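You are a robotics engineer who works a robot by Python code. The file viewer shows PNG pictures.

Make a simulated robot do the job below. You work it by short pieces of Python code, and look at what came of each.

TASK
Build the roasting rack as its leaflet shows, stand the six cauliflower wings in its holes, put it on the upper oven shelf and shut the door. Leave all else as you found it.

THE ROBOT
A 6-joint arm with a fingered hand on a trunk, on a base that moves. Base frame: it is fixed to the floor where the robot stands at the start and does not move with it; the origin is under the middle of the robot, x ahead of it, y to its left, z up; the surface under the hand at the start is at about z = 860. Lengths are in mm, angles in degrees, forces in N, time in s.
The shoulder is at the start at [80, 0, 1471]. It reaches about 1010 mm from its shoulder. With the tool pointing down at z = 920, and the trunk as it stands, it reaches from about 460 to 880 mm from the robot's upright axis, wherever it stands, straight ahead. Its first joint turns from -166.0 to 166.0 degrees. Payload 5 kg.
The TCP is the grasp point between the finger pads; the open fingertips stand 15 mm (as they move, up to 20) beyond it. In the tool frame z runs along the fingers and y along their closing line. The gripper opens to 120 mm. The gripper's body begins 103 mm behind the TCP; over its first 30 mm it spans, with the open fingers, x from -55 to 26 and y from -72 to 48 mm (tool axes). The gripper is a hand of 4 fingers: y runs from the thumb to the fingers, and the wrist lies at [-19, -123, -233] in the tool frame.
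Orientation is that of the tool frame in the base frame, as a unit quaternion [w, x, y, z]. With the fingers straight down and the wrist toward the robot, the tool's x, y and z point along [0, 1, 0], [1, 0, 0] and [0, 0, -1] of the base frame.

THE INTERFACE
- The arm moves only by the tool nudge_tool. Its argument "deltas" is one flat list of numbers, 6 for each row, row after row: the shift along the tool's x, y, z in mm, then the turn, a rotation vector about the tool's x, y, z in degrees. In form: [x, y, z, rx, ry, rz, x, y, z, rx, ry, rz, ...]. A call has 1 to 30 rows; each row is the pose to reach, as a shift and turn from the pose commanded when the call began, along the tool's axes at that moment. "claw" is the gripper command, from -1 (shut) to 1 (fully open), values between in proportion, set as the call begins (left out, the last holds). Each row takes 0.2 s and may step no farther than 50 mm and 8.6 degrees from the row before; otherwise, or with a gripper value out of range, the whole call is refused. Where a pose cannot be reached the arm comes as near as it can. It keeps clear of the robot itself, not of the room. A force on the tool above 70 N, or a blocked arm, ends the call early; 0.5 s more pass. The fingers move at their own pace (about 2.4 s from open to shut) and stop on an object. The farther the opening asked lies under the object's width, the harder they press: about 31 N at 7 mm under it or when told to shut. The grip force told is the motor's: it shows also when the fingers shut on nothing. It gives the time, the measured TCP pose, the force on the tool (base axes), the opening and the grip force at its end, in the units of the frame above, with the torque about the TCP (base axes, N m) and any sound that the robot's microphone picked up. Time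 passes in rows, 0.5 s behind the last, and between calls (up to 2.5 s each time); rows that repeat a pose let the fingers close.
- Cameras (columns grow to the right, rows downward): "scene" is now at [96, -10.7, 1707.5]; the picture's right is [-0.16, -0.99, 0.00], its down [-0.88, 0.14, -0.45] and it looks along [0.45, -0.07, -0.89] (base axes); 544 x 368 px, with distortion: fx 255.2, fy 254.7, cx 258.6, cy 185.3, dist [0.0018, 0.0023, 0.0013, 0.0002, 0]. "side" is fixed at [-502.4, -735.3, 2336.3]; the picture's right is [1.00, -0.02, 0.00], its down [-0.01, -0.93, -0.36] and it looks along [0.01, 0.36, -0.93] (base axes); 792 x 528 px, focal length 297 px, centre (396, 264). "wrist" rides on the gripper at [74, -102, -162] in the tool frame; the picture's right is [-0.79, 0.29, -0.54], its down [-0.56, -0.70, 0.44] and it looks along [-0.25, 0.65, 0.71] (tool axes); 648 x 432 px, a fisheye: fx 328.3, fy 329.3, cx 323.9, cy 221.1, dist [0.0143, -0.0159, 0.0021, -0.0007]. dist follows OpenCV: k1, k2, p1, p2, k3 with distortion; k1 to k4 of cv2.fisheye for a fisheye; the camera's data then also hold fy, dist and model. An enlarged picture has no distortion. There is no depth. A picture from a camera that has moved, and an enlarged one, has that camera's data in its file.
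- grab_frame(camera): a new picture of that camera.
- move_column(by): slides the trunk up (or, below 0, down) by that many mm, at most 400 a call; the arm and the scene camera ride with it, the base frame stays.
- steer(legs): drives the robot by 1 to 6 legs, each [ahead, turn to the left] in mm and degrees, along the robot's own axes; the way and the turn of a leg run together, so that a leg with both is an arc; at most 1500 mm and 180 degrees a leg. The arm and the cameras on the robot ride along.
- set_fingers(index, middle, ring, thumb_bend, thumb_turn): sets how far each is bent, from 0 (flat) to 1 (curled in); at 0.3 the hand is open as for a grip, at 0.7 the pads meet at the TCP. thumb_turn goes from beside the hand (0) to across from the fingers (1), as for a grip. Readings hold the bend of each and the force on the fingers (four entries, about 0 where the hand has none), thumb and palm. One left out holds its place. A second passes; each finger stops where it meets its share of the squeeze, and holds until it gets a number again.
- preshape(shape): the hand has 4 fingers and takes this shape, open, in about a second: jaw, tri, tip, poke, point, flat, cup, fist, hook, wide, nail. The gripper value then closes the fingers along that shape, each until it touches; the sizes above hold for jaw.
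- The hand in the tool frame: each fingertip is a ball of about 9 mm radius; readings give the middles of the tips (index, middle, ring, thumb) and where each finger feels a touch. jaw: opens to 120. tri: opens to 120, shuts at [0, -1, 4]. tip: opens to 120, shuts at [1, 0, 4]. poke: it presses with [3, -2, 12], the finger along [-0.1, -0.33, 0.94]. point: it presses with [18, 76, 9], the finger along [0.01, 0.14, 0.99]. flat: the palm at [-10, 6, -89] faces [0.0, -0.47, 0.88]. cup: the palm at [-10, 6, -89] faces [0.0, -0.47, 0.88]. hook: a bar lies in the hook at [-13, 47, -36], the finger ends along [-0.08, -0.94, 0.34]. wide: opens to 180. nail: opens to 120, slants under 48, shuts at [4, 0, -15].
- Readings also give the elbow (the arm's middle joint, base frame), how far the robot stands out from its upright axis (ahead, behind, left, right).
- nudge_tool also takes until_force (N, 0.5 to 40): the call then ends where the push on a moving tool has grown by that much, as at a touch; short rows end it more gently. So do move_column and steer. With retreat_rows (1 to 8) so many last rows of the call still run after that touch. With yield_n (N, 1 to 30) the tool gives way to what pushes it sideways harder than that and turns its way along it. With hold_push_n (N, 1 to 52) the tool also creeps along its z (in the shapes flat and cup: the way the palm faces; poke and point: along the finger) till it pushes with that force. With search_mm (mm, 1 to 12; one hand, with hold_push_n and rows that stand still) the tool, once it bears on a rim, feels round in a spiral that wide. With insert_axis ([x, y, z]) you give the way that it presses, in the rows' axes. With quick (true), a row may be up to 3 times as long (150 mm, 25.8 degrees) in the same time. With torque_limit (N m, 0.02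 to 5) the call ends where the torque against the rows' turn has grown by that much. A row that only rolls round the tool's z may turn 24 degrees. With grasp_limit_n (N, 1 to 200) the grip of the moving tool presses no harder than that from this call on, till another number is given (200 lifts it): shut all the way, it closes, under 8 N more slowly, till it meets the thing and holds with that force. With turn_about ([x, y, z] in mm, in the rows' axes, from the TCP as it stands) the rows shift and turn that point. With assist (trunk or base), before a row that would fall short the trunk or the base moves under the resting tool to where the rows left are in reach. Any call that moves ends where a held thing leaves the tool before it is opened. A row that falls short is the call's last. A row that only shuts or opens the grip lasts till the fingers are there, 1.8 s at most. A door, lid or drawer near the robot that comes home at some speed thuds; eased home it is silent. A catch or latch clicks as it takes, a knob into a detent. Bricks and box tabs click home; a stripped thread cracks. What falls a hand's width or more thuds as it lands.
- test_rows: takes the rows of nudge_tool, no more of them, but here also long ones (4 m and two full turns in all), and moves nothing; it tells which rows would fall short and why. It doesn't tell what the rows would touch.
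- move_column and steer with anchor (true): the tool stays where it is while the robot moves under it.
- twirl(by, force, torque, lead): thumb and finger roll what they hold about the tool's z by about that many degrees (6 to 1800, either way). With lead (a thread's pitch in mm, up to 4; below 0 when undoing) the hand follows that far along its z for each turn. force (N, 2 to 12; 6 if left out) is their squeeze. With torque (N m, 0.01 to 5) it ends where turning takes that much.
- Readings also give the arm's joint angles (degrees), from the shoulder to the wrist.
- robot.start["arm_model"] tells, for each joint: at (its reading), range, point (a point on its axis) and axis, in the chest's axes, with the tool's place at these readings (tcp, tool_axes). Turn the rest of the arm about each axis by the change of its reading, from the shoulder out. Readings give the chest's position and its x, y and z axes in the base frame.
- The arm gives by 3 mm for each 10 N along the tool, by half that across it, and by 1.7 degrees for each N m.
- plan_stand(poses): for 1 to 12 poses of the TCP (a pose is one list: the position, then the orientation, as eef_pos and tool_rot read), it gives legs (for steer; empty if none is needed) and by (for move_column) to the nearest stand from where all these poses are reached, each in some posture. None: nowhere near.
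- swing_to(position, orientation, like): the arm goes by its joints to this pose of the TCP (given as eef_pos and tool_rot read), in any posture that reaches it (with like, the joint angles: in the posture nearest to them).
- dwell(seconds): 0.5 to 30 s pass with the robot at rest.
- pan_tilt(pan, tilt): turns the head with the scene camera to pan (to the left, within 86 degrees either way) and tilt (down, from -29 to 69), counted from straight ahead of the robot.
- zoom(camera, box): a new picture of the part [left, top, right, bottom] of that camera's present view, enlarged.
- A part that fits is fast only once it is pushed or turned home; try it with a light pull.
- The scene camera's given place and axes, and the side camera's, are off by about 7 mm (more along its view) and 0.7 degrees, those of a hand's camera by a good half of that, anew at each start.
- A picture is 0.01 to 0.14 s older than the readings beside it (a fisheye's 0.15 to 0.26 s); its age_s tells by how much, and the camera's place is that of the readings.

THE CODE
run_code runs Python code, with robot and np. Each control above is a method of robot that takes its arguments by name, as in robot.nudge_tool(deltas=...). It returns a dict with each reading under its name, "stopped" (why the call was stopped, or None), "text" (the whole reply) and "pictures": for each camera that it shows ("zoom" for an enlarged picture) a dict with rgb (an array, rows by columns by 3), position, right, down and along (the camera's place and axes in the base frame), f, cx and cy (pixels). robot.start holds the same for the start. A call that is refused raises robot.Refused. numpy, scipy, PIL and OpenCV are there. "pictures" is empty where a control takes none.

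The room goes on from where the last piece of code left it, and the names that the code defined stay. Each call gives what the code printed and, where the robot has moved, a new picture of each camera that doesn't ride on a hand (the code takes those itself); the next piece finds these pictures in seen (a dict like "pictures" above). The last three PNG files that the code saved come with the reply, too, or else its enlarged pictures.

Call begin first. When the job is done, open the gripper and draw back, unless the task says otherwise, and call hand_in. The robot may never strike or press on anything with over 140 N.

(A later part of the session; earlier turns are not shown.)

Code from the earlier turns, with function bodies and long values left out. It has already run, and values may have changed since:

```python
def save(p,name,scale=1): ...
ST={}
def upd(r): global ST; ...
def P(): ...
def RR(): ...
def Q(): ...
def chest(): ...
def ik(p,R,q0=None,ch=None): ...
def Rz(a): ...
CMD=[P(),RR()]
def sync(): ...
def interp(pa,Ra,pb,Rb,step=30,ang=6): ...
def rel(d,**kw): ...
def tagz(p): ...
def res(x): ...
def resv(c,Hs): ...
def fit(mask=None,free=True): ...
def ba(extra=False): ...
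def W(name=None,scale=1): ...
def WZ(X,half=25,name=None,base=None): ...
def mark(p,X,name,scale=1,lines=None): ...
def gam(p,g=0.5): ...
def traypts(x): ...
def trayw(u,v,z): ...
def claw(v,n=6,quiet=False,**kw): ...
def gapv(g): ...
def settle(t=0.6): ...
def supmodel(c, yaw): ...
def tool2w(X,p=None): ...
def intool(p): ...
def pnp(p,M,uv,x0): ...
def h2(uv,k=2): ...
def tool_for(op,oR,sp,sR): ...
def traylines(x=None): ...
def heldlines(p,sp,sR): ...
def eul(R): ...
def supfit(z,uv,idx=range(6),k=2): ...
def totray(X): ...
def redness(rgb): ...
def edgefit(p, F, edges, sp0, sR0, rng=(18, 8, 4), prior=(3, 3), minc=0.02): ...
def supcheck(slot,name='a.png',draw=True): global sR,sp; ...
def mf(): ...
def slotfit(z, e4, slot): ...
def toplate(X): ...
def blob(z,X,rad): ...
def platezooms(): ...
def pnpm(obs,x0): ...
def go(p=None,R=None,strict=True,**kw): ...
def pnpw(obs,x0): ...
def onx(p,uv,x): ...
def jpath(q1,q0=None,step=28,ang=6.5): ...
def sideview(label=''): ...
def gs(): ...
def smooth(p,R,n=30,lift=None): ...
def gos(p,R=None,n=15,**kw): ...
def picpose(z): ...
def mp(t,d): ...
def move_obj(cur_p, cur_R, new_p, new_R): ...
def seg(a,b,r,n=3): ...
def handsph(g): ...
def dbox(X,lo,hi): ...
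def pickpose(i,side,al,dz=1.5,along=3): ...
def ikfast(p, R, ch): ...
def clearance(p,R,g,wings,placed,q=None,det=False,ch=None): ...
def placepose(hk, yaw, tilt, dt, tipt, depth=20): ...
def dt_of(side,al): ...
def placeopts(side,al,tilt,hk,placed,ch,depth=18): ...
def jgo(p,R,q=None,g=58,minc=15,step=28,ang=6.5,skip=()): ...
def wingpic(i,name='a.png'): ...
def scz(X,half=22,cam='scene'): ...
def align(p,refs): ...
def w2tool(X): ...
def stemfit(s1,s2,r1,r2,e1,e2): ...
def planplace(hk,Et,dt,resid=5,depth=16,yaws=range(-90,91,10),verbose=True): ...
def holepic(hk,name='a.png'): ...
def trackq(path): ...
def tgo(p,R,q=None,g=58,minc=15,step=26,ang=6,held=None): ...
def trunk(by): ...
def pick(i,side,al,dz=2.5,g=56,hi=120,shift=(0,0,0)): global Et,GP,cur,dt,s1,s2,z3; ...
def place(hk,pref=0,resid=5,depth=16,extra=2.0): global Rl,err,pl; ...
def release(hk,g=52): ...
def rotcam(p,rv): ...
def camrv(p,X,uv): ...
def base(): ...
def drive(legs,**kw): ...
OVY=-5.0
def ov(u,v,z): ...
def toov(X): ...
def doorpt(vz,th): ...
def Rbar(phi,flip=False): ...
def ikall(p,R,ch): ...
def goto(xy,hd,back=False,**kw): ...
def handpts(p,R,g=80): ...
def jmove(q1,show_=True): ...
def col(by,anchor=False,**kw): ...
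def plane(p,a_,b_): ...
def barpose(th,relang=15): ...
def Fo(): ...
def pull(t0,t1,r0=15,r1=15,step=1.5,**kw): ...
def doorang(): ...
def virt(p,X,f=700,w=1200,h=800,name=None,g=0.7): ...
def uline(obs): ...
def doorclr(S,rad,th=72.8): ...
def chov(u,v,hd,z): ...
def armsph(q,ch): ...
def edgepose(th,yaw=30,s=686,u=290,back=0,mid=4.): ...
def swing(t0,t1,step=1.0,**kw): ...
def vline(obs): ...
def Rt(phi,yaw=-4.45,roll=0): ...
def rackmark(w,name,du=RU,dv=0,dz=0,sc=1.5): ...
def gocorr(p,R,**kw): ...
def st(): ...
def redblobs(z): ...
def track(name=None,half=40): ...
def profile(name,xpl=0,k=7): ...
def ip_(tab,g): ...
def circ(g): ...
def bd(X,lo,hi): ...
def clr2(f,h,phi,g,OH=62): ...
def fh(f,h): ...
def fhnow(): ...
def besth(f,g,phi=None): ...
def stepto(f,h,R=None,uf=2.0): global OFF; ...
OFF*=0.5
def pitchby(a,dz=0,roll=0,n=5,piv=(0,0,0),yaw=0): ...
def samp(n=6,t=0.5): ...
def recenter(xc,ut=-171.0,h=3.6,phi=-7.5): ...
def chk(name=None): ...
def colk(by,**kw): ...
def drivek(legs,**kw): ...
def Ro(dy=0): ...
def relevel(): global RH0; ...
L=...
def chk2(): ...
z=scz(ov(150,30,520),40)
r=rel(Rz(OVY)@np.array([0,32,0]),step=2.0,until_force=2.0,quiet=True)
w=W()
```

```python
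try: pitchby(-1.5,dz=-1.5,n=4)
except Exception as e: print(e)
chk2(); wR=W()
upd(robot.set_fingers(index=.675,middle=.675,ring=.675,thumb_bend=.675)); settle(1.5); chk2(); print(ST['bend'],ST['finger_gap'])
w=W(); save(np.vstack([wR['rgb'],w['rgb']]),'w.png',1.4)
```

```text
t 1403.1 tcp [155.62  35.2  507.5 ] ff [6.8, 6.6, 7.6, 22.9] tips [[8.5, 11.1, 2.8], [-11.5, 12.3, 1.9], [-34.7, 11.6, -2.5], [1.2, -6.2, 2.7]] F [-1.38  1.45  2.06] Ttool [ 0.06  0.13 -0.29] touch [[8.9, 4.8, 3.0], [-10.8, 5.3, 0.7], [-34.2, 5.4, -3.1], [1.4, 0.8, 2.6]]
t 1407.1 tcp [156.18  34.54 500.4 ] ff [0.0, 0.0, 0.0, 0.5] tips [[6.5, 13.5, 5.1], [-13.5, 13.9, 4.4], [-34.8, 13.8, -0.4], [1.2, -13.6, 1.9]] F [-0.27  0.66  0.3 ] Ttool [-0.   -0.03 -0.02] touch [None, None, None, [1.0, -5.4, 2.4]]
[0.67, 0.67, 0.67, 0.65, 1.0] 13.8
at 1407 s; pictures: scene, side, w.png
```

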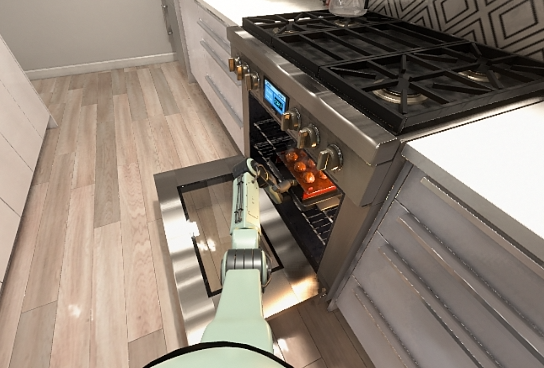

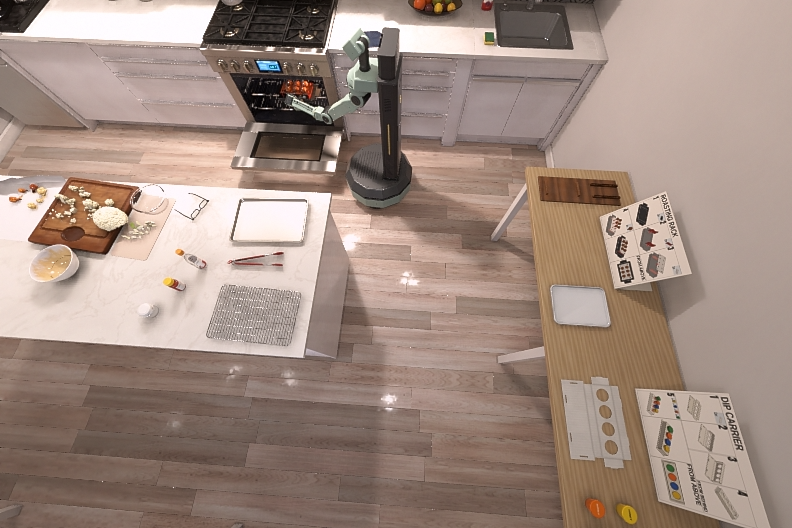

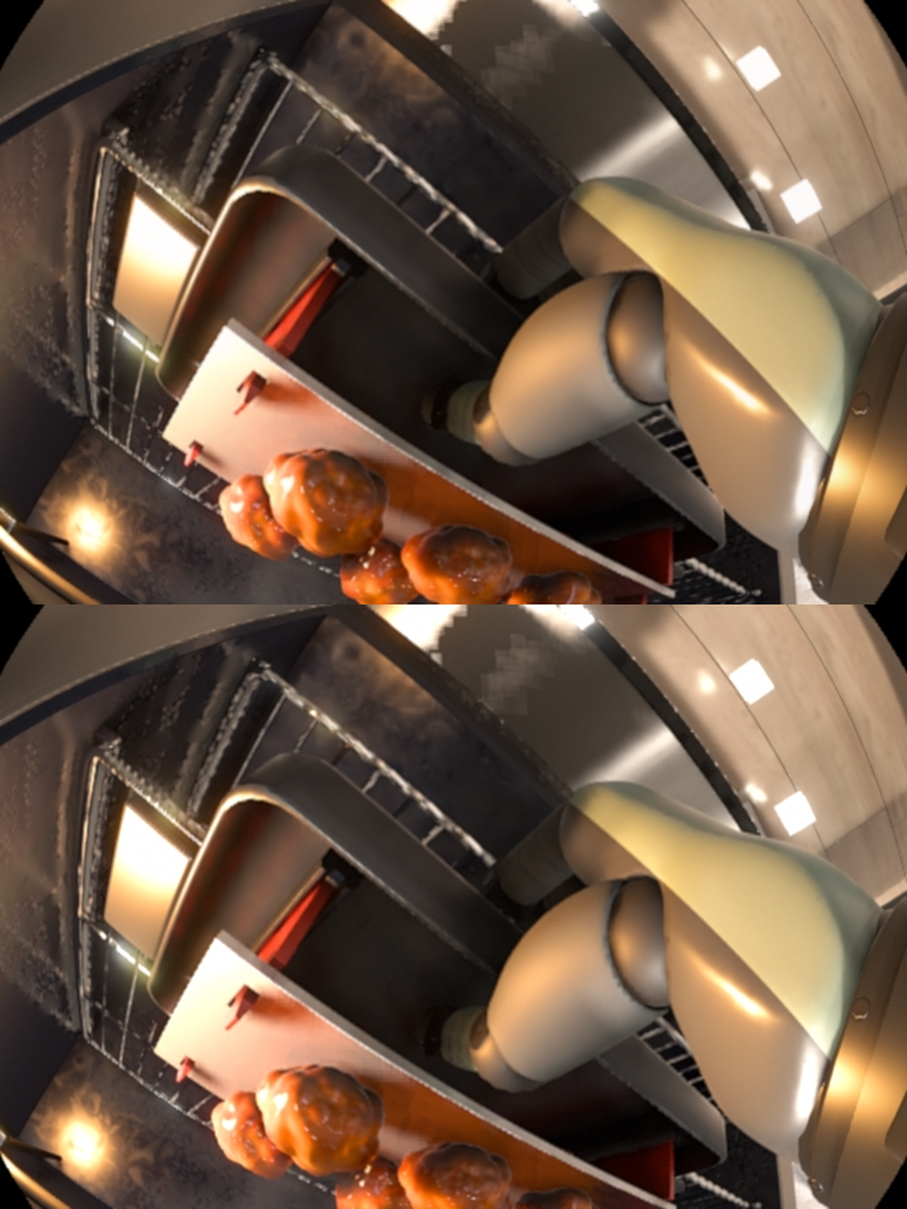

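```python
sync()
WALLV=-20.; Z1=501.6; UC=126
def rk(w,name,wall,yaw=0,uc=UC,z1=Z1,sc=1):
    def X(f,l,h): 
        d=Rz(yaw)@np.array([l,f-89,0]); return ov(uc+d[0],wall+89+d[1],z1+h)
    mark(w,None,name,sc,lines=[[X(0,l,30.3) for l in (135,-135)],[X(0,l,0) for l in (135,-135)],[X(f,l,59.2) for f,l in ((155,125),(24.5,125),(24.5,-125))]])
w=W(); z=WZ([ov(270,-20,500),ov(270,140,560),ov(100,0,560),ov(150,-20,500)],10,base=w); z['rgb']=(255*(z['rgb']/255.)**.7).astype(np.uint8); rk(z,'z.png',WALLV)
```

```text
at 1407 s; pictures: z.png
```

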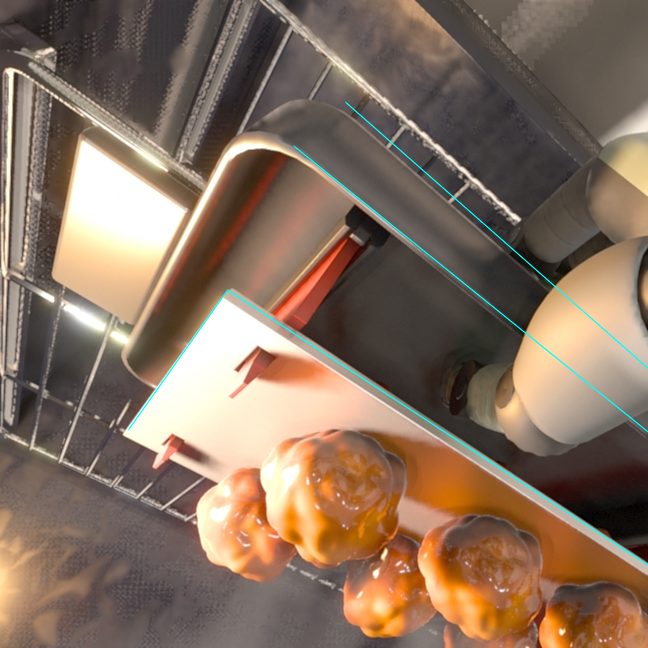

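```python
WALLV=-18.7
yawh=np.degrees(np.arctan2(RR()[1,2],RR()[0,2])); print(yawh)
Rk=Rt(-8,yaw=yawh); PH=-8; UH=toov(P())[0]
def fh(f,h): return ov(UH,WALLV+f,Z1+h)
def fhnow(): o=toov(P()); return np.round([o[1]-WALLV,o[0],o[2]-Z1],1)
def hg():
    t=np.array(ST['fingertips']); return t[:3,1].mean()-t[3,1]-19
def stepto(f,h,R=None,uf=2.0):
    global OFF
    R=CMD[1] if R is None else R
    r=go(fh(f,h)+OFF,R,step=3,ang=1,until_force=uf,quiet=True); settle(0.5)
    if not r['stopped']: OFF=0.7*OFF+0.3*(CMD[0]-P())
    n=fhnow(); c=clr2(n[0],n[2],PH,hg(),OH=49.5-WALLV)
    print(n,'gap',ST['finger_gap'],round(hg(),1),'F',Fo().round(1),'touch',ST.get('touch'),{a:float(round(b,1)) for a,b in c.items()},r['stopped'])
    return r['stopped'] or (ST.get('touch') is not None and max(ST['finger forces'])>1.0)
OFF=np.zeros(3)
print(fhnow(),hg(),besth(51,9),besth(48,18),besth(44,24))
stepto(51,2.0,Rk)
claw(gapv(18),n=6,quiet=True); settle(1.0); print(ST['fingertips'],hg(),ST['finger_gap']); gs()
stepto(46,besth(46,hg())[0])
```

```text
90.31551582892433
[ 53.2 156.2  -1.2] 8.333333333333336 (np.float64(3.0), np.float64(2.318739873584839)) (np.float64(1.0), np.float64(4.112952878254749)) (np.float64(0.5), np.float64(3.9656200517298767))
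[ 52.6 156.9   2.4] gap 13.9 9.1 F [-0.2 -0.2 -0. ] touch None {'rim': 3.8, 'plate': 4.6, 'floor': 1.8, 'under': 3.0, 'table': 3.4} None
[[6.2, 18.6, 5.4], [-13.9, 17.7, 4.2], [-34.9, 19.3, -0.5], [-0.6, -18.9, 3.5]] 18.43333333333333 17.6
   touch None ff [0.1, 0.0, 0.1, 0.0, 0.1] gap 17.6
[ 46.4 155.5   2.5] gap 17.6 18.4 F [ 0.5 -0.1  0.2] touch None {'rim': 5.0, 'plate': 3.2, 'floor': 6.5, 'under': 7.0, 'table': 10.2} None
at 1412 s; pictures: scene, side
```

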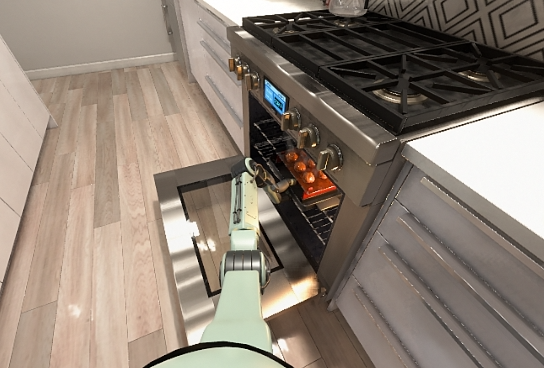

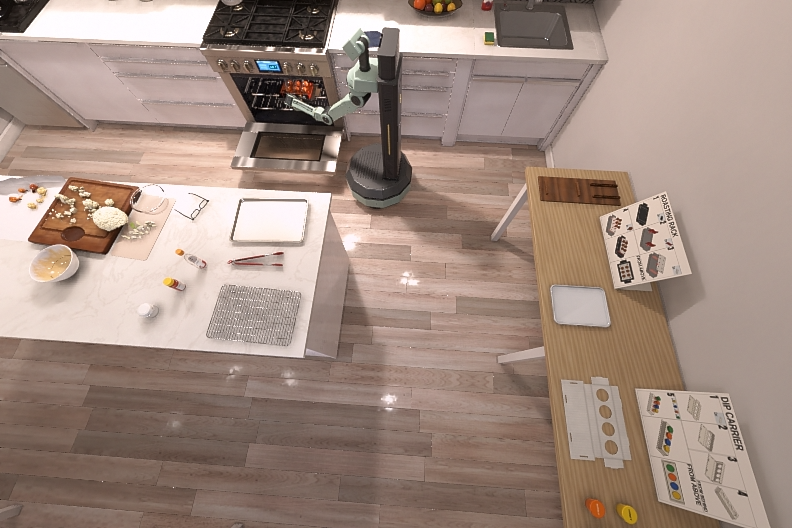

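```python
def out():
    if stepto(42,besth(42,22)[0]): return 1
    claw(gapv(25),n=4,quiet=True)
    for f in (36,30,25):
        if stepto(f,besth(f,hg())[0]): return 2
    if stepto(21,besth(21,30)[0]): return 3
    claw(gapv(33),n=4,quiet=True)
    if stepto(16,besth(16,hg())[0]): return 4
    if stepto(12,besth(12,38)[0]): return 5
    claw(gapv(42),n=4,quiet=True)
    for f in (6,0,-7,-16,-35):
        if stepto(f,besth(f,hg())[0] if f>-20 else 19): return 6
    return 0
print(out())
w=W(); z=WZ([ov(300,-20,500),ov(300,140,560),ov(0,0,560),ov(150,-20,500)],10,base=w); z['rgb']=(255*(z['rgb']/255.)**.7).astype(np.uint8); rk(z,'z.png',WALLV)
```

```text
[ 42.2 156.1   3.4] gap 17.6 18.4 F [0.2 0.  0. ] touch None {'rim': 4.1, 'plate': 4.2, 'floor': 7.4, 'under': 6.1, 'table': 14.4} None
[ 36.2 155.9   2.9] gap 24.9 26.0 F [-0.1 -0.4  0.4] touch None {'rim': 3.9, 'plate': 3.7, 'floor': 10.2, 'under': 9.9, 'table': 20.8} None
[ 31.  154.6   5.6] gap 24.9 26.0 F [0.1 0.3 0.1] touch None {'rim': 4.4, 'plate': 2.9, 'floor': 12.9, 'under': 7.2, 'table': 26.0} None
[ 25.5 156.    8.4] gap 24.9 26.0 F [-0.2  0.4 -0.4] touch None {'rim': 4.3, 'plate': 4.5, 'floor': 15.7, 'under': 4.4, 'table': 31.5} None
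[ 20.5 156.5   9.1] gap 24.9 26.0 F [ 0.1 -0.  -0. ] touch None {'rim': 3.1, 'plate': 7.6, 'floor': 16.4, 'under': 3.7, 'table': 36.5} None
[ 16.1 154.5  10.6] gap 32.6 33.7 F [0.3 0.2 0.1] touch None {'rim': 5.8, 'plate': 6.0, 'floor': 21.3, 'under': 5.5, 'table': 41.4} None
[ 11.9 155.6  10.8] gap 32.6 33.7 F [-0.1  0.3 -0.1] touch None {'rim': 3.9, 'plate': 8.3, 'floor': 21.5, 'under': 5.3, 'table': 45.6} None
[  6.  156.4  11.7] gap 41.6 41.8 F [ 0.2  0.2 -0.1] touch None {'rim': 5.6, 'plate': 4.7, 'floor': 26.8, 'under': 9.1, 'table': 52.2} None
[  0.9 157.7  15.1] gap 41.6 41.8 F [-0.3 -0.3  0. ] touch None {'rim': 6.2, 'plate': 6.2, 'floor': 30.2, 'under': 5.7, 'table': 57.3} None
[ -8.3 155.6  17.3] gap 41.6 41.8 F [-0.2  0.4  0.1] touch None {'rim': 7.4, 'plate': 14.7, 'floor': 32.4, 'under': 5.5, 'table': 66.5} None
[-15.5 156.5  17.8] gap 41.6 41.8 F [ 0.5 -0.   0.5] touch None {'rim': 9.7, 'plate': 21.8, 'floor': 33.7, 'under': 9.8, 'table': 73.7} None
[-34.6 154.2  18.9] gap 41.6 41.8 F [-0.2 -0.   0.3] touch None {'rim': 23.3, 'plate': 40.9, 'floor': 41.8, 'under': 26.3, 'table': 92.8} None
0
at 1434 s; pictures: scene, side, z.png
```

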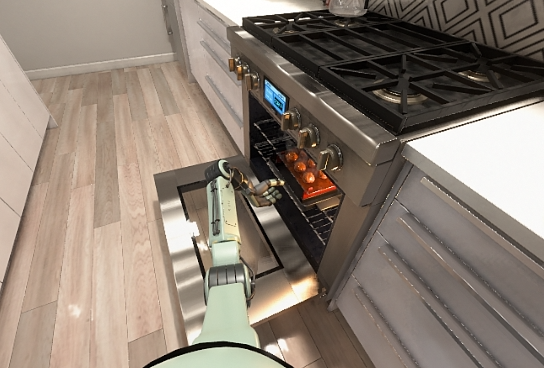

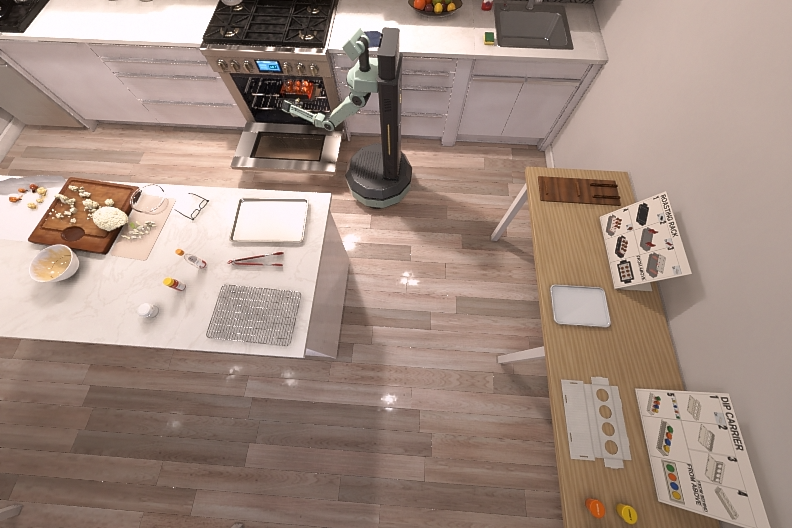

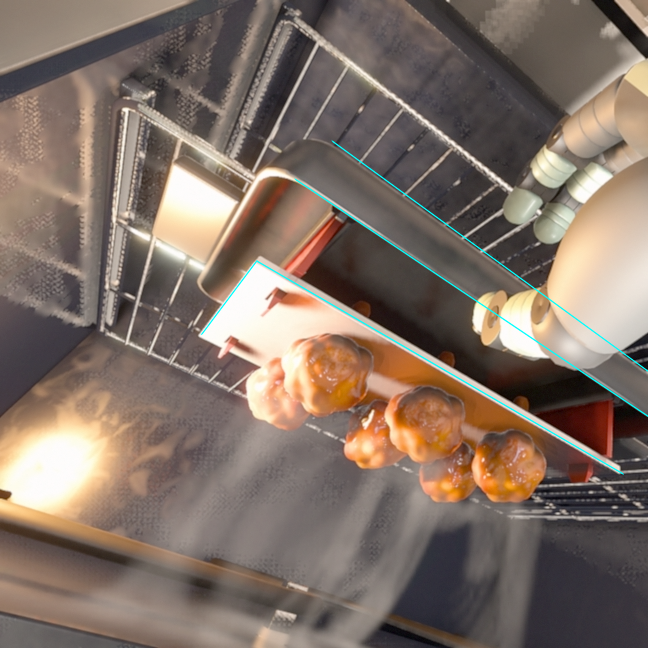

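```python
go(ov(156,-150,540),step=20,quiet=True)
upd(robot.preshape(shape='tip')); claw(gapv(90),n=6,quiet=True); settle(1.0); tp=np.array(ST['fingertips']); print(tp)
def Rflat(pd=10,yaw=0):
    f=np.radians(pd); z=np.array([0,np.cos(f),-np.sin(f)]); y=np.array([-1.,0,0]); return Rz(OVY+yaw)@np.array([np.cross(y,z),y,z]).T
Rf=Rflat(10); print((tp@Rf.T@Rz(OVY)).round(1))
q=Q()
for p_,R_ in interp(CMD[0],CMD[1],ov(126,-150,540),Rf,30,15)+[(ov(126,v,519),Rf) for v in (-60,0,60,120,160)]:
    q,e=ik(p_,R_,q); S_,r_,A=armsph(q,chest()); print(np.round(toov(p_)),np.round(q),round(e,1),'wrist',toov(A[4]).round(),'elbow',toov(A[2]).round())
```

```text
[[  0.   53.6   5. ]
 [-10.9  -4.7 -55. ]
 [-32.8  -8.1 -65.4]
 [  0.7 -56.    3.8]]
[[-53.6   4.9  -0.9]
 [  4.7 -52.3  20.3]
 [  8.1 -58.7  43.7]
 [ 56.    3.6  -1.3]]
[ 152. -150.  540.] [   2.   32.   79.  -43.  -91. -101.] 0.0 wrist [ 177. -363.  694.] elbow [ 506. -394.  608.]
[ 147. -150.  540.] [  2.  29.  83. -42. -84. -92.] 0.0 wrist [ 196. -362.  689.] elbow [ 524. -395.  595.]
[ 143. -150.  540.] [  2.  26.  87. -43. -77. -81.] 0.0 wrist [ 215. -363.  679.] elbow [ 541. -396.  584.]
[ 139. -150.  540.] [  2.  23.  88. -46. -70. -69.] 0.0 wrist [ 230. -365.  664.] elbow [ 558. -398.  574.]
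[ 135. -150.  540.] [  2.  21.  89. -50. -63. -54.] 0.0 wrist [ 241. -368.  645.] elbow [ 572. -400.  566.]
[ 130. -150.  540.] [  2.  19.  87. -58. -56. -38.] 0.0 wrist [ 248. -372.  623.] elbow [ 583. -402.  561.]
[ 126. -150.  540.] [  1.  19.  85. -69. -52. -18.] 0.0 wrist [ 249. -376.  600.] elbow [ 587. -404.  559.]
[126. -60. 519.] [ 11.  21.  78. -67. -41. -17.] 0.0 wrist [ 249. -286.  579.] elbow [ 580. -372.  565.]
[126.   0. 519.] [ 17.  24.  74. -65. -35. -19.] 0.0 wrist [ 249. -226.  579.] elbow [ 569. -347.  574.]
[126.  60. 519.] [ 23.  27.  67. -64. -29. -19.] 0.0 wrist [ 249. -166.  579.] elbow [ 555. -318.  589.]
[126. 120. 519.] [ 28.  33.  58. -66. -23. -17.] 0.0 wrist [ 249. -106.  579.] elbow [ 539. -285.  611.]
[126. 160. 519.] [ 32.  37.  50. -72. -19. -10.] 0.0 wrist [249. -66. 579.] elbow [ 526. -259.  631.]
at 1439 s; pictures: scene, side
```

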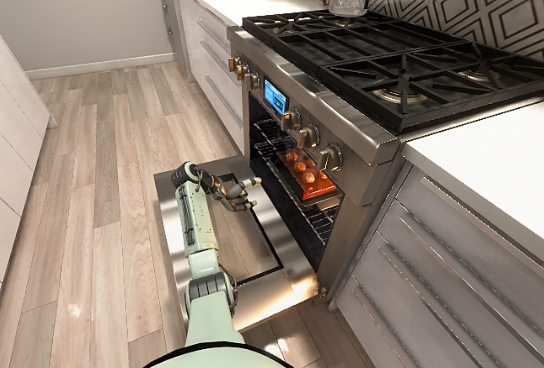

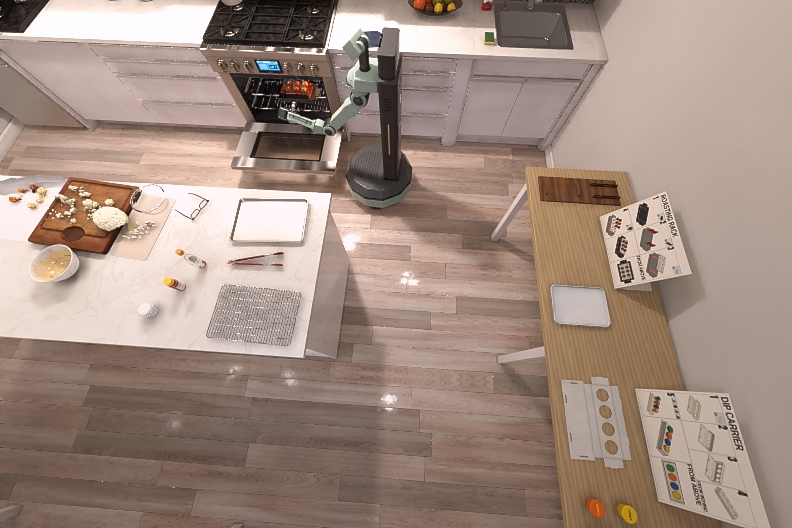

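```python
Rf=Rflat(13,yaw=0.5)
go(ov(126,-150,540),Rf,step=30,quiet=True)
gocorr(ov(126,-50,520),Rf,step=20); print(toov(P()))
r=rel(Rz(OVY)@np.array([0,30,0]),step=3,until_force=1.5,quiet=True); print(r['stopped']); chk2()
sync(); r=rel(Rz(OVY)@np.array([0,40,0]),step=3,until_force=14,quiet=True); print(r['stopped']); chk2()
z=scz(ov(150,30,520),40); save(z,'z.png',2)
```

```text
[125.22 -49.88 520.4 ]
stopped in row 6: the force on the tool changed by as much as was asked; the commanded pose now lies on the row's line, as far along as the tool got
t 1448.4 tcp [125.11 -37.14 518.7 ] ff [0.0, 0.0, 0.0, 0.4] tips [[0.0, 53.6, 5.0], [-10.9, -4.7, -55.0], [-32.8, -8.1, -65.4], [0.7, -56.0, 3.8]] F [-0.03 -0.83  0.56] Ttool [ 0.01  0.03 -0.01] touch [None, None, None, [-7.5, -60.0, 13.8]]
None
t 1452.1 tcp [125.11   0.81 518.5 ] ff [1.9, 0.0, 0.1, 2.1] tips [[0.1, 52.2, 4.9], [-12.2, -3.5, -57.3], [-33.2, -7.6, -66.5], [0.0, -53.6, 4.6]] F [ 0.43 -4.11  0.25] Ttool [ 0.02 -0.02  0.01] touch [[-7.2, 58.9, 12.8], None, None, [-7.8, -58.8, 13.8]]
at 1452 s; pictures: scene, side, z.png
```

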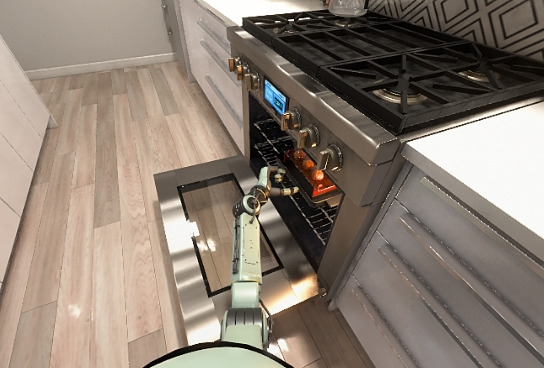

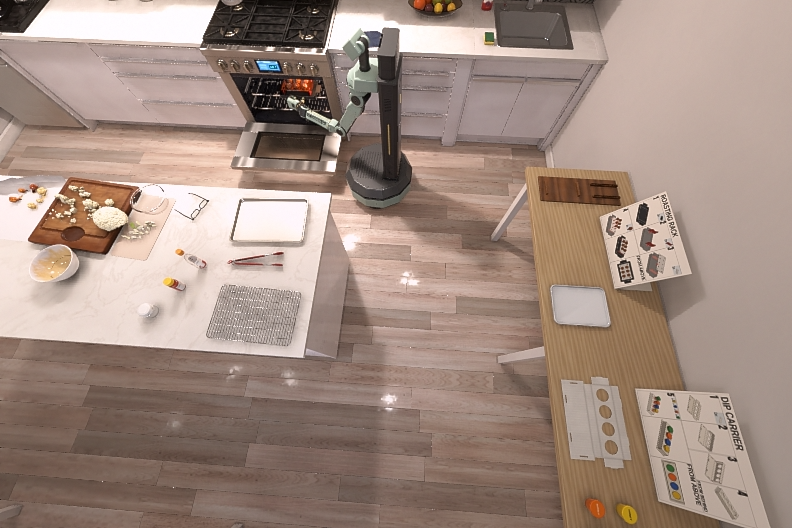

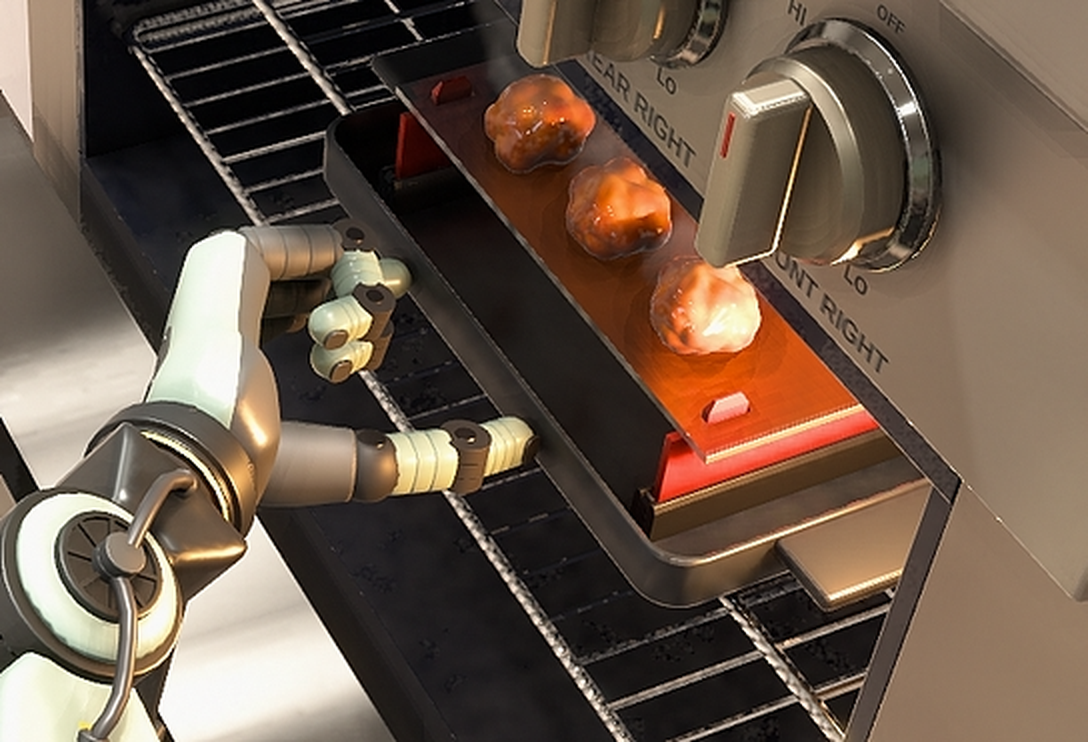

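```python
r=rel(Rz(OVY)@np.array([0,55,1.5]),step=4,until_force=10,quiet=True); print(r['stopped']); chk2()
if not r['stopped']:
    r=rel(Rz(OVY)@np.array([0,60,0]),step=4,until_force=10,quiet=True); print(r['stopped']); chk2()
z=scz(ov(170,30,540),55); save(z,'z.png',2)
```

```text
None
t 1456.1 tcp [125.26  56.43 521.7 ] ff [2.4, 0.0, 0.0, 2.6] tips [[0.3, 54.3, 4.9], [-12.2, -3.5, -57.3], [-33.2, -7.6, -66.5], [0.9, -53.5, 4.0]] F [ 0.11 -5.1  -1.02] Ttool [0.02 0.   0.  ] touch [[-6.6, 57.8, 13.0], None, None, [-6.4, -60.0, 13.2]]
None
t 1460.1 tcp [124.74 118.52 520.3 ] ff [1.8, 0.1, 0.0, 2.0] tips [[0.3, 54.3, 4.9], [-12.2, -3.5, -57.3], [-33.2, -7.6, -66.5], [0.9, -55.0, 3.2]] F [-0.46 -3.92  0.28] Ttool [ 0.02 -0.01 -0.  ] touch [[-6.9, 59.0, 12.6], None, None, [-7.1, -59.5, 13.2]]
at 1460 s; pictures: scene, side, z.png
```

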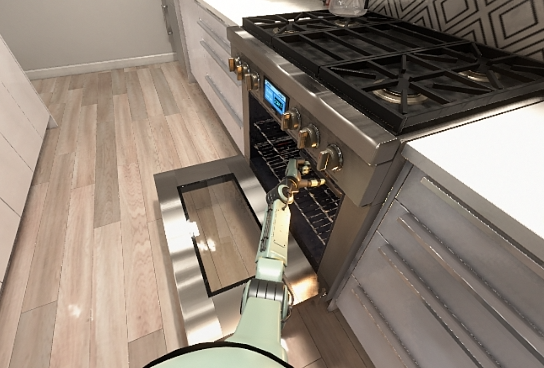

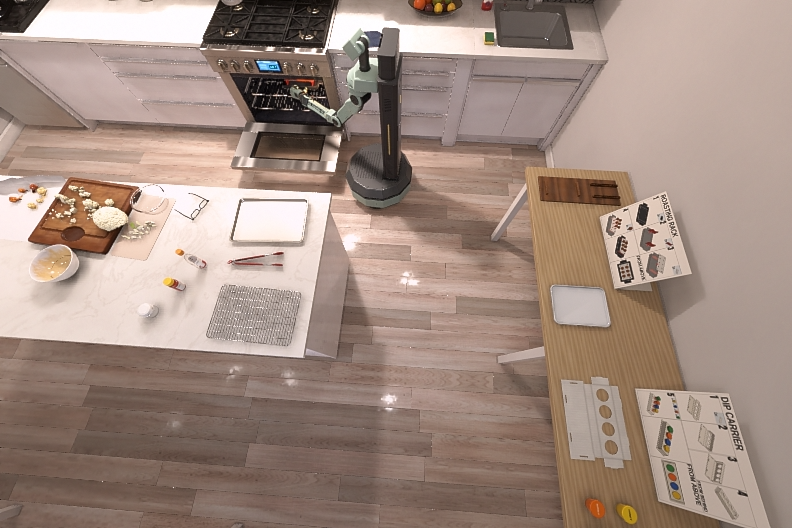

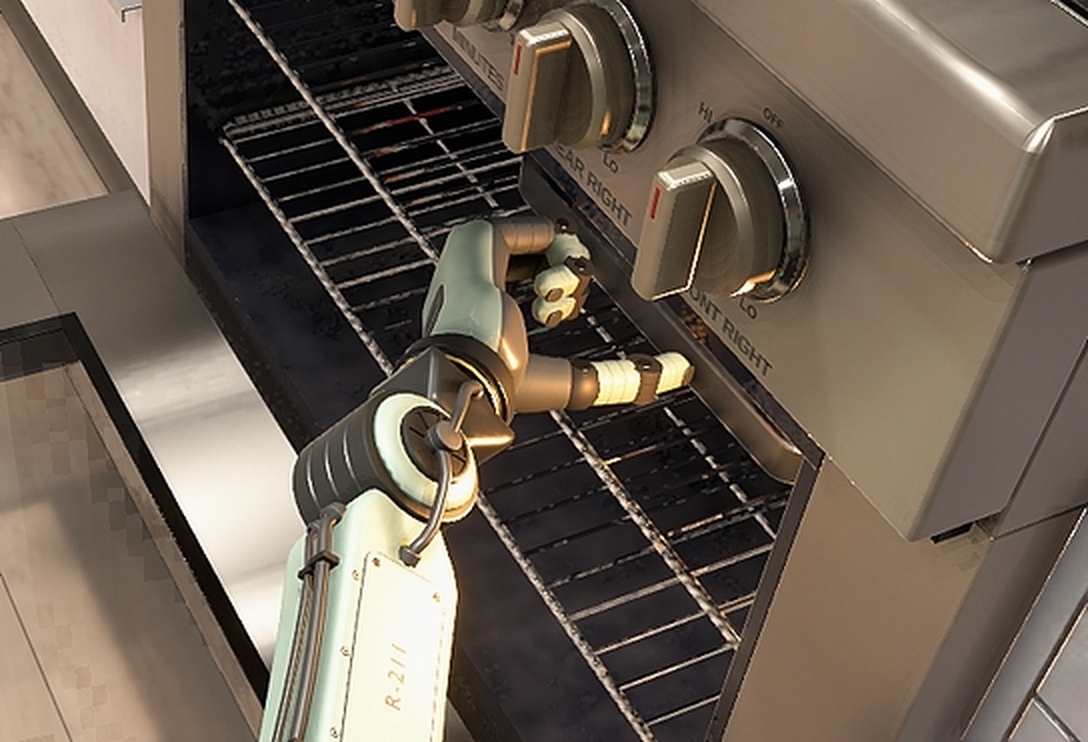

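```python
go(ov(126,60,526),step=10,quiet=True)
go(ov(126,-150,540),step=25,quiet=True)
Rv=Rz(20)@Rbar(-12)
print(ik(ov(60,-130,560),Rv))
go(ov(60,-130,560),Rv,step=25); settle()
w=W(); print(toov(w['position']))
z=WZ([ov(320,130,495),ov(320,320,600),ov(-70,130,495),ov(-70,320,600)],12,base=w); v1=virt(z,ov(126,220,545),f=1250,name='v1.png',g=.7)
v0=virt(w,ov(100,200,520),f=600,name='v0.png',g=.7)
```

```text
(array([   0.62,   38.74,   56.56,  -61.27,  -70.97, -105.57]), 2.758400412258212e-13)
t 1467.5 pos [-1374.5  1334.5   561. ] F [0.  0.  0.1] T [ 0.01 -0.01  0.02] gap 91.8 grip 0.0 q [   0.7   38.5   56.9  -61.3  -70.8 -105.8] stopped None {}
[ 193.26 -271.98  628.41]
at 1468 s; pictures: scene, side, v1.png, v0.png
```

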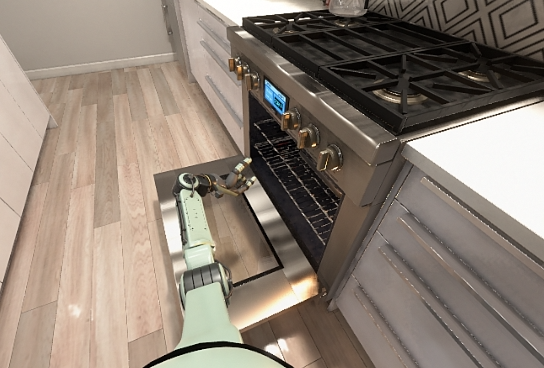

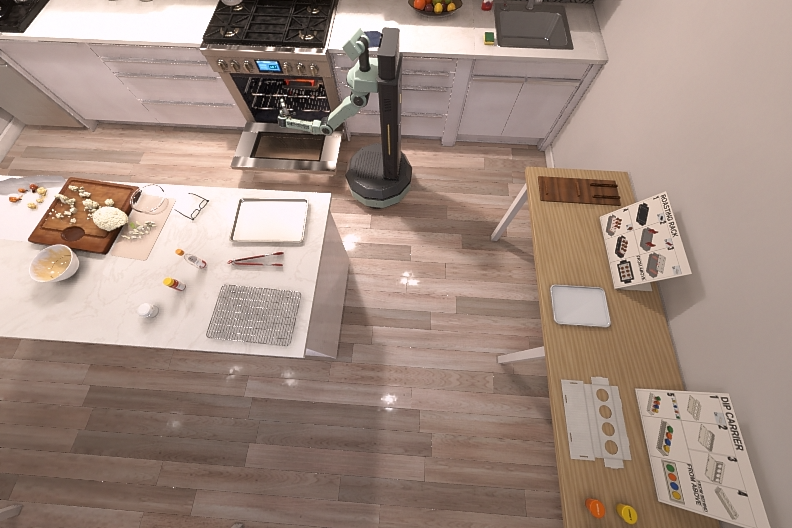

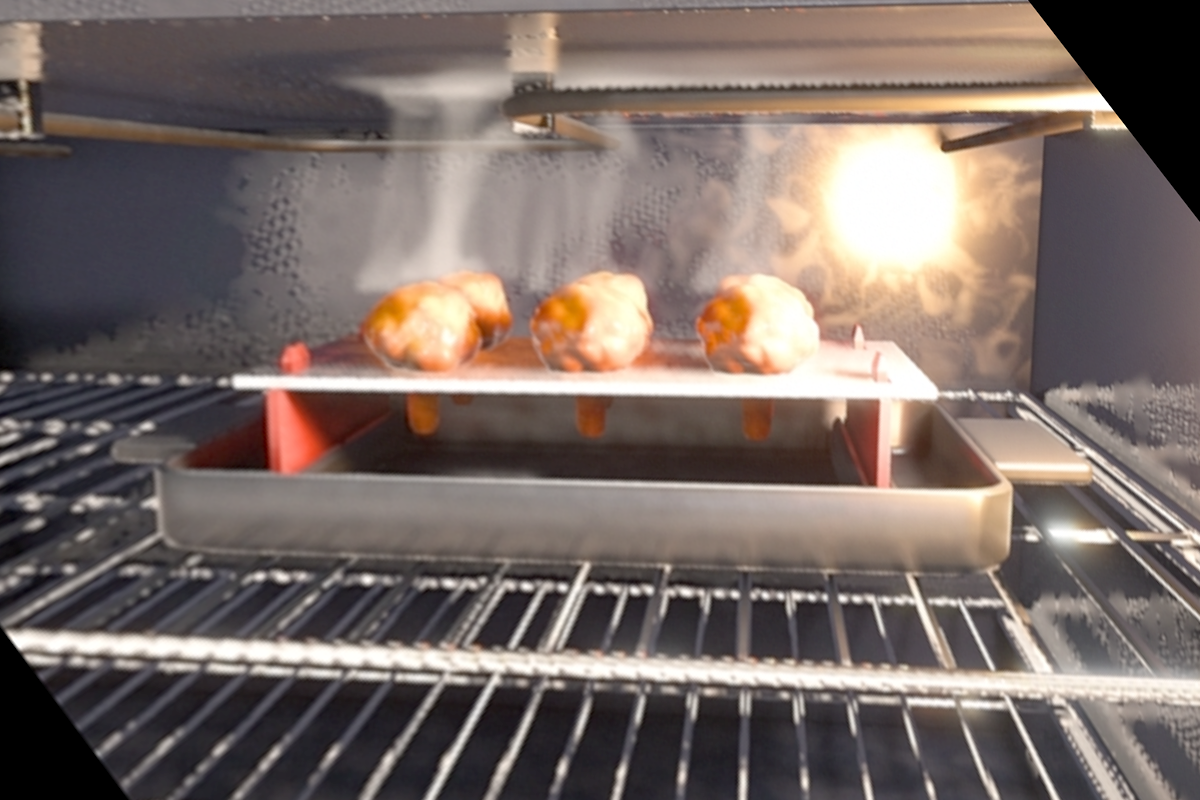

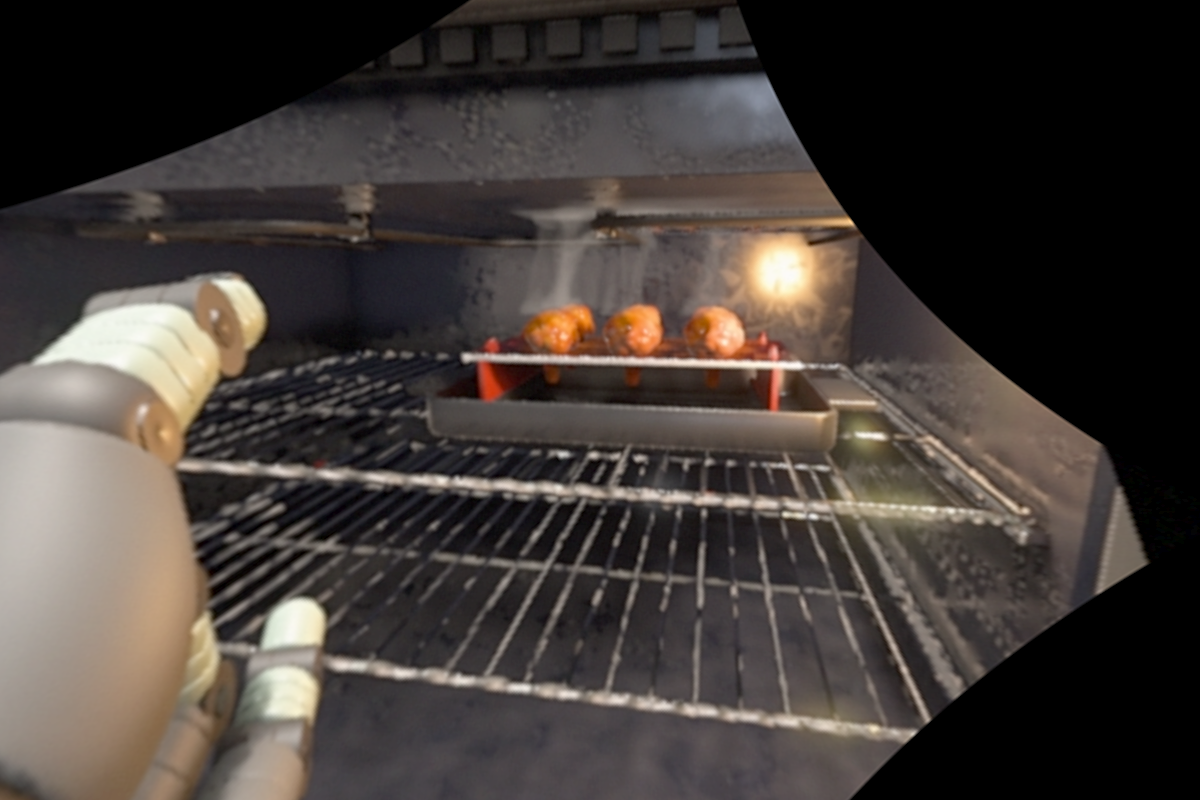

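```python
Rv2=Rz(35)@Rbar(-5)
print(ik(ov(215,-120,585),Rv2))
go(ov(215,-120,585),Rv2,step=25,quiet=True); settle()
w=W(); print(toov(w['position']))
z=WZ([ov(320,130,495),ov(320,320,600),ov(-70,130,495),ov(-70,320,600)],12,base=w); v1=virt(z,ov(126,220,545),f=1350,name='v1.png',g=.9)
cp,cR=chest()
for yaw in (35,50):
  for cz in (880,980,1080):
    ch=(np.array([cp[0],cp[1],cz]),cR); out=[]
    for th,bk in ((86.6,90),(86.6,0),(70,0),(55,0),(42,0),(42,80)):
        p,R=edgepose(th,yaw,back=bk); q,e=ik(p,R,np.array([-30,10,80,-50,-90,-90.]),ch)
        out.append(str(np.round(q).astype(int).tolist())+(' E%d'%e if e>1 else ''))
    print(yaw,cz,*out)
for cz in (1000,1100,1180):
    ch=(np.array([cp[0],cp[1],cz]),cR); out=[]
    for th,ra in ((42,28),(30,24),(15,19),(0,15)):
        p,R=barpose(th,ra); q,e=ik(p,R,np.array([-10,10,80,-50,-90,-90.]),ch); out.append(str(np.round(q).astype(int).tolist())+(' E%d'%e if e>1 else ''))
    print('bar',cz,*out)
```

```text
(array([   8.58,   11.02,  110.94,  -36.77,  -75.87, -143.22]), 4.712302920834466e-13)
[ 374.38 -217.12  676.13]
35 880 [-51, 12, 64, -49, -89, -69] [-39, 10, 65, -51, -80, -76] [-31, 2, 107, -35, -93, -99] [-14, 7, 128, -17, -109, -114] [5, 12, 136, 4, -115, -118] E38 [-2, 6, 147, -1, -115, -114] E75
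35 980 [-51, 30, 12, -54, -68, -43] E2 [-39, 29, 12, -62, -61, -46] [-31, 1, 91, -36, -79, -90] [-14, -1, 118, -16, -92, -109] [6, 6, 129, 5, -108, -119] [-1, 4, 141, 1, -115, -114] E12
35 1080 [-50, 26, 12, -56, -57, -40] E66 [-37, 25, 12, -64, -50, -44] E66 [-31, 5, 70, -39, -65, -78] [-14, -4, 104, -17, -76, -104] [6, -1, 118, 5, -90, -121] [-1, -5, 131, 2, -99, -114]
50 880 [-53, -1, 79, -52, -81, -79] [-39, 1, 76, -53, -70, -87] [-29, -6, 114, -32, -79, -109] [-10, -2, 135, -9, -95, -124] [12, 10, 141, 16, -114, -126] [8, 7, 147, 14, -115, -123] E47
50 980 [-53, 8, 50, -56, -69, -61] [-39, 10, 45, -62, -58, -66] [-29, -7, 98, -35, -65, -99] [-10, -9, 123, -9, -77, -121] [12, -2, 133, 15, -95, -132] [8, -7, 146, 13, -102, -127]
50 1080 [-52, 21, 12, -68, -52, -38] E38 [-37, 22, 12, -78, -44, -42] E45 [-29, -3, 77, -41, -51, -87] [-10, -11, 108, -10, -60, -118] [12, -8, 121, 15, -77, -137] [8, -16, 134, 13, -81, -132]
bar 1000 [-23, 19, 66, -64, -106, -77] [-14, 15, 88, -61, -106, -96] [0, 17, 102, -52, -106, -115] [17, 26, 102, -38, -109, -129]
bar 1100 [-23, 29, 31, -60, -94, -54] [-14, 15, 71, -58, -97, -81] [0, 14, 90, -49, -96, -103] [17, 20, 93, -36, -97, -120]
bar 1180 [-23, 33, 12, -60, -82, -42] E37 [-14, 20, 50, -57, -89, -67] [0, 13, 77, -49, -88, -93] [17, 18, 83, -35, -86, -113]
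at 1470 s; pictures: scene, side, v1.png
```

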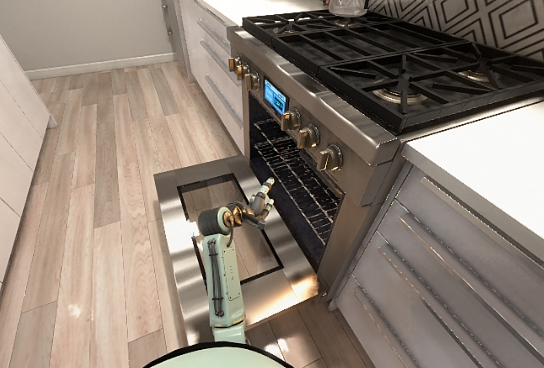

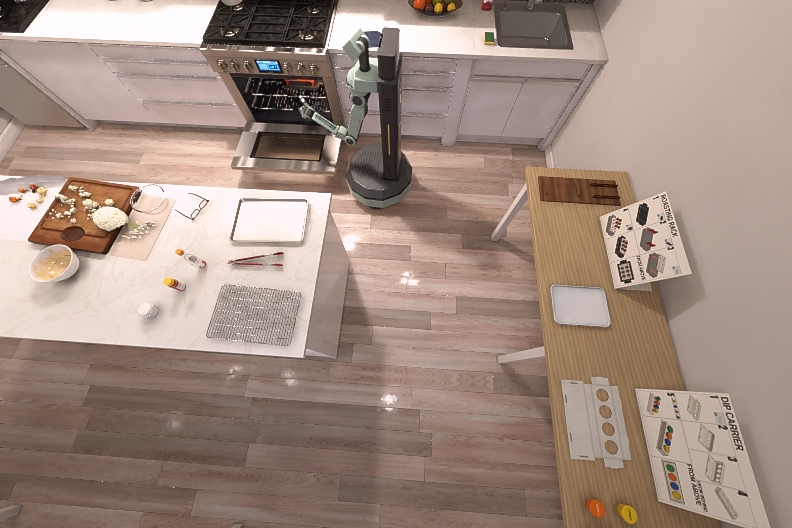

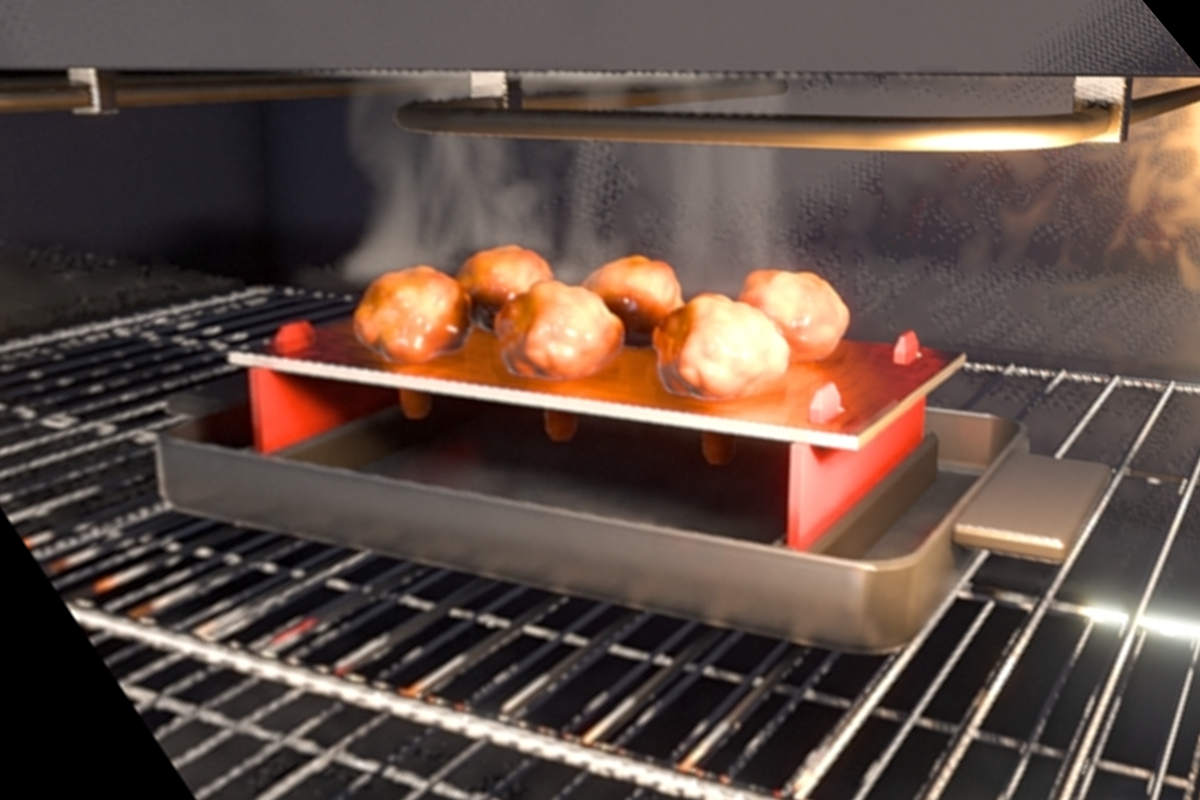

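```python
for cz,ths in ((930,(86.6,75,62)),(1060,(62,52,42))):
    ch=(np.array([cp[0],cp[1],cz]),cR)
    for th in ths:
        p,R=edgepose(th,35); q,e=ik(p,R,np.array([-30,10,80,-50,-90,-90.]),ch); S_,r_,A=armsph(q,ch); print(cz,th,np.round(q),round(e),'clr',round(doorclr(S_,r_,th)),toov(A[2]).round())
for th,ra in ((42,28),(30,24),(15,19),(0,15)):
    ch=(np.array([cp[0],cp[1],1060]),cR); p,R=barpose(th,ra); q,e=ik(p,R,np.array([-10,10,80,-50,-90,-90.]),ch); S_,r_,A=armsph(q,ch); print('bar',th,np.round(q),round(e),'clr',round(doorclr(S_,r_,th)),toov(A[2]).round())
upd(robot.preshape(shape='jaw')); claw(gapv(84),n=4,quiet=True,grasp_limit_n=10)
go(ov(260,-330,540),Rz(35)@Rbar(-3),step=30,quiet=True)
p,R=edgepose(86.6,35,back=95)
go(p+[0,0,170],R,step=30); go(p,R,step=25); settle()
w=W(); mark(w,None,'w.png',1.5,lines=[[ov(u,*doorpt([vv,711],86.6)) for u in (462,300,100)] for vv in (-15,23)])
```

```text
930 86.6 [-39.  14.  50. -53. -74. -67.] 0 clr 135 [ 642. -499.  546.]
930 75 [-34.   3.  88. -40. -83. -88.] 0 clr 111 [ 700. -449.  526.]
930 62 [ -23.    1.  114.  -26.  -93. -104.] 0 clr 89 [ 713. -432.  523.]
1060 62 [-23.  -2.  95. -27. -73. -94.] 0 clr 128 [ 729. -426.  652.]
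1060 52 [ -10.   -4.  111.  -12.  -82. -109.] 0 clr 117 [ 741. -419.  651.]
1060 42 [   6.   -0.  121.    5.  -94. -120.] 0 clr 100 [ 716. -411.  653.]
bar 42 [ -23.   22.   49.  -62. -100.  -65.] 0 clr 138 [ 574. -482.  699.]
bar 30 [ -14.   14.   79.  -59. -101.  -87.] 0 clr 180 [ 617. -444.  676.]
bar 15 [   0.   15.   96.  -50. -101. -108.] 0 clr 238 [ 614. -408.  676.]
bar 0 [  17.   22.   97.  -36. -102. -123.] 0 clr 245 [ 578. -352.  697.]
t 1477.6 pos [-1128.2   888.    402.3] F [-0.4  0.2 -0.9] T [-0.02 -0.01 -0.01] gap 81.8 grip 0.1 q [ -51.8    8.4   88.3  -50.8 -103.7  -85. ] stopped None {}
t 1479.4 pos [-1129.7   886.9   233.3] F [-0.6 -0.6  0. ] T [0.03 0.02 0.02] gap 81.8 grip 0.1 q [-51.8  16.8  46.5 -49.7 -81.8 -59.5] stopped None {}
at 1480 s; pictures: scene, side, w.png
```

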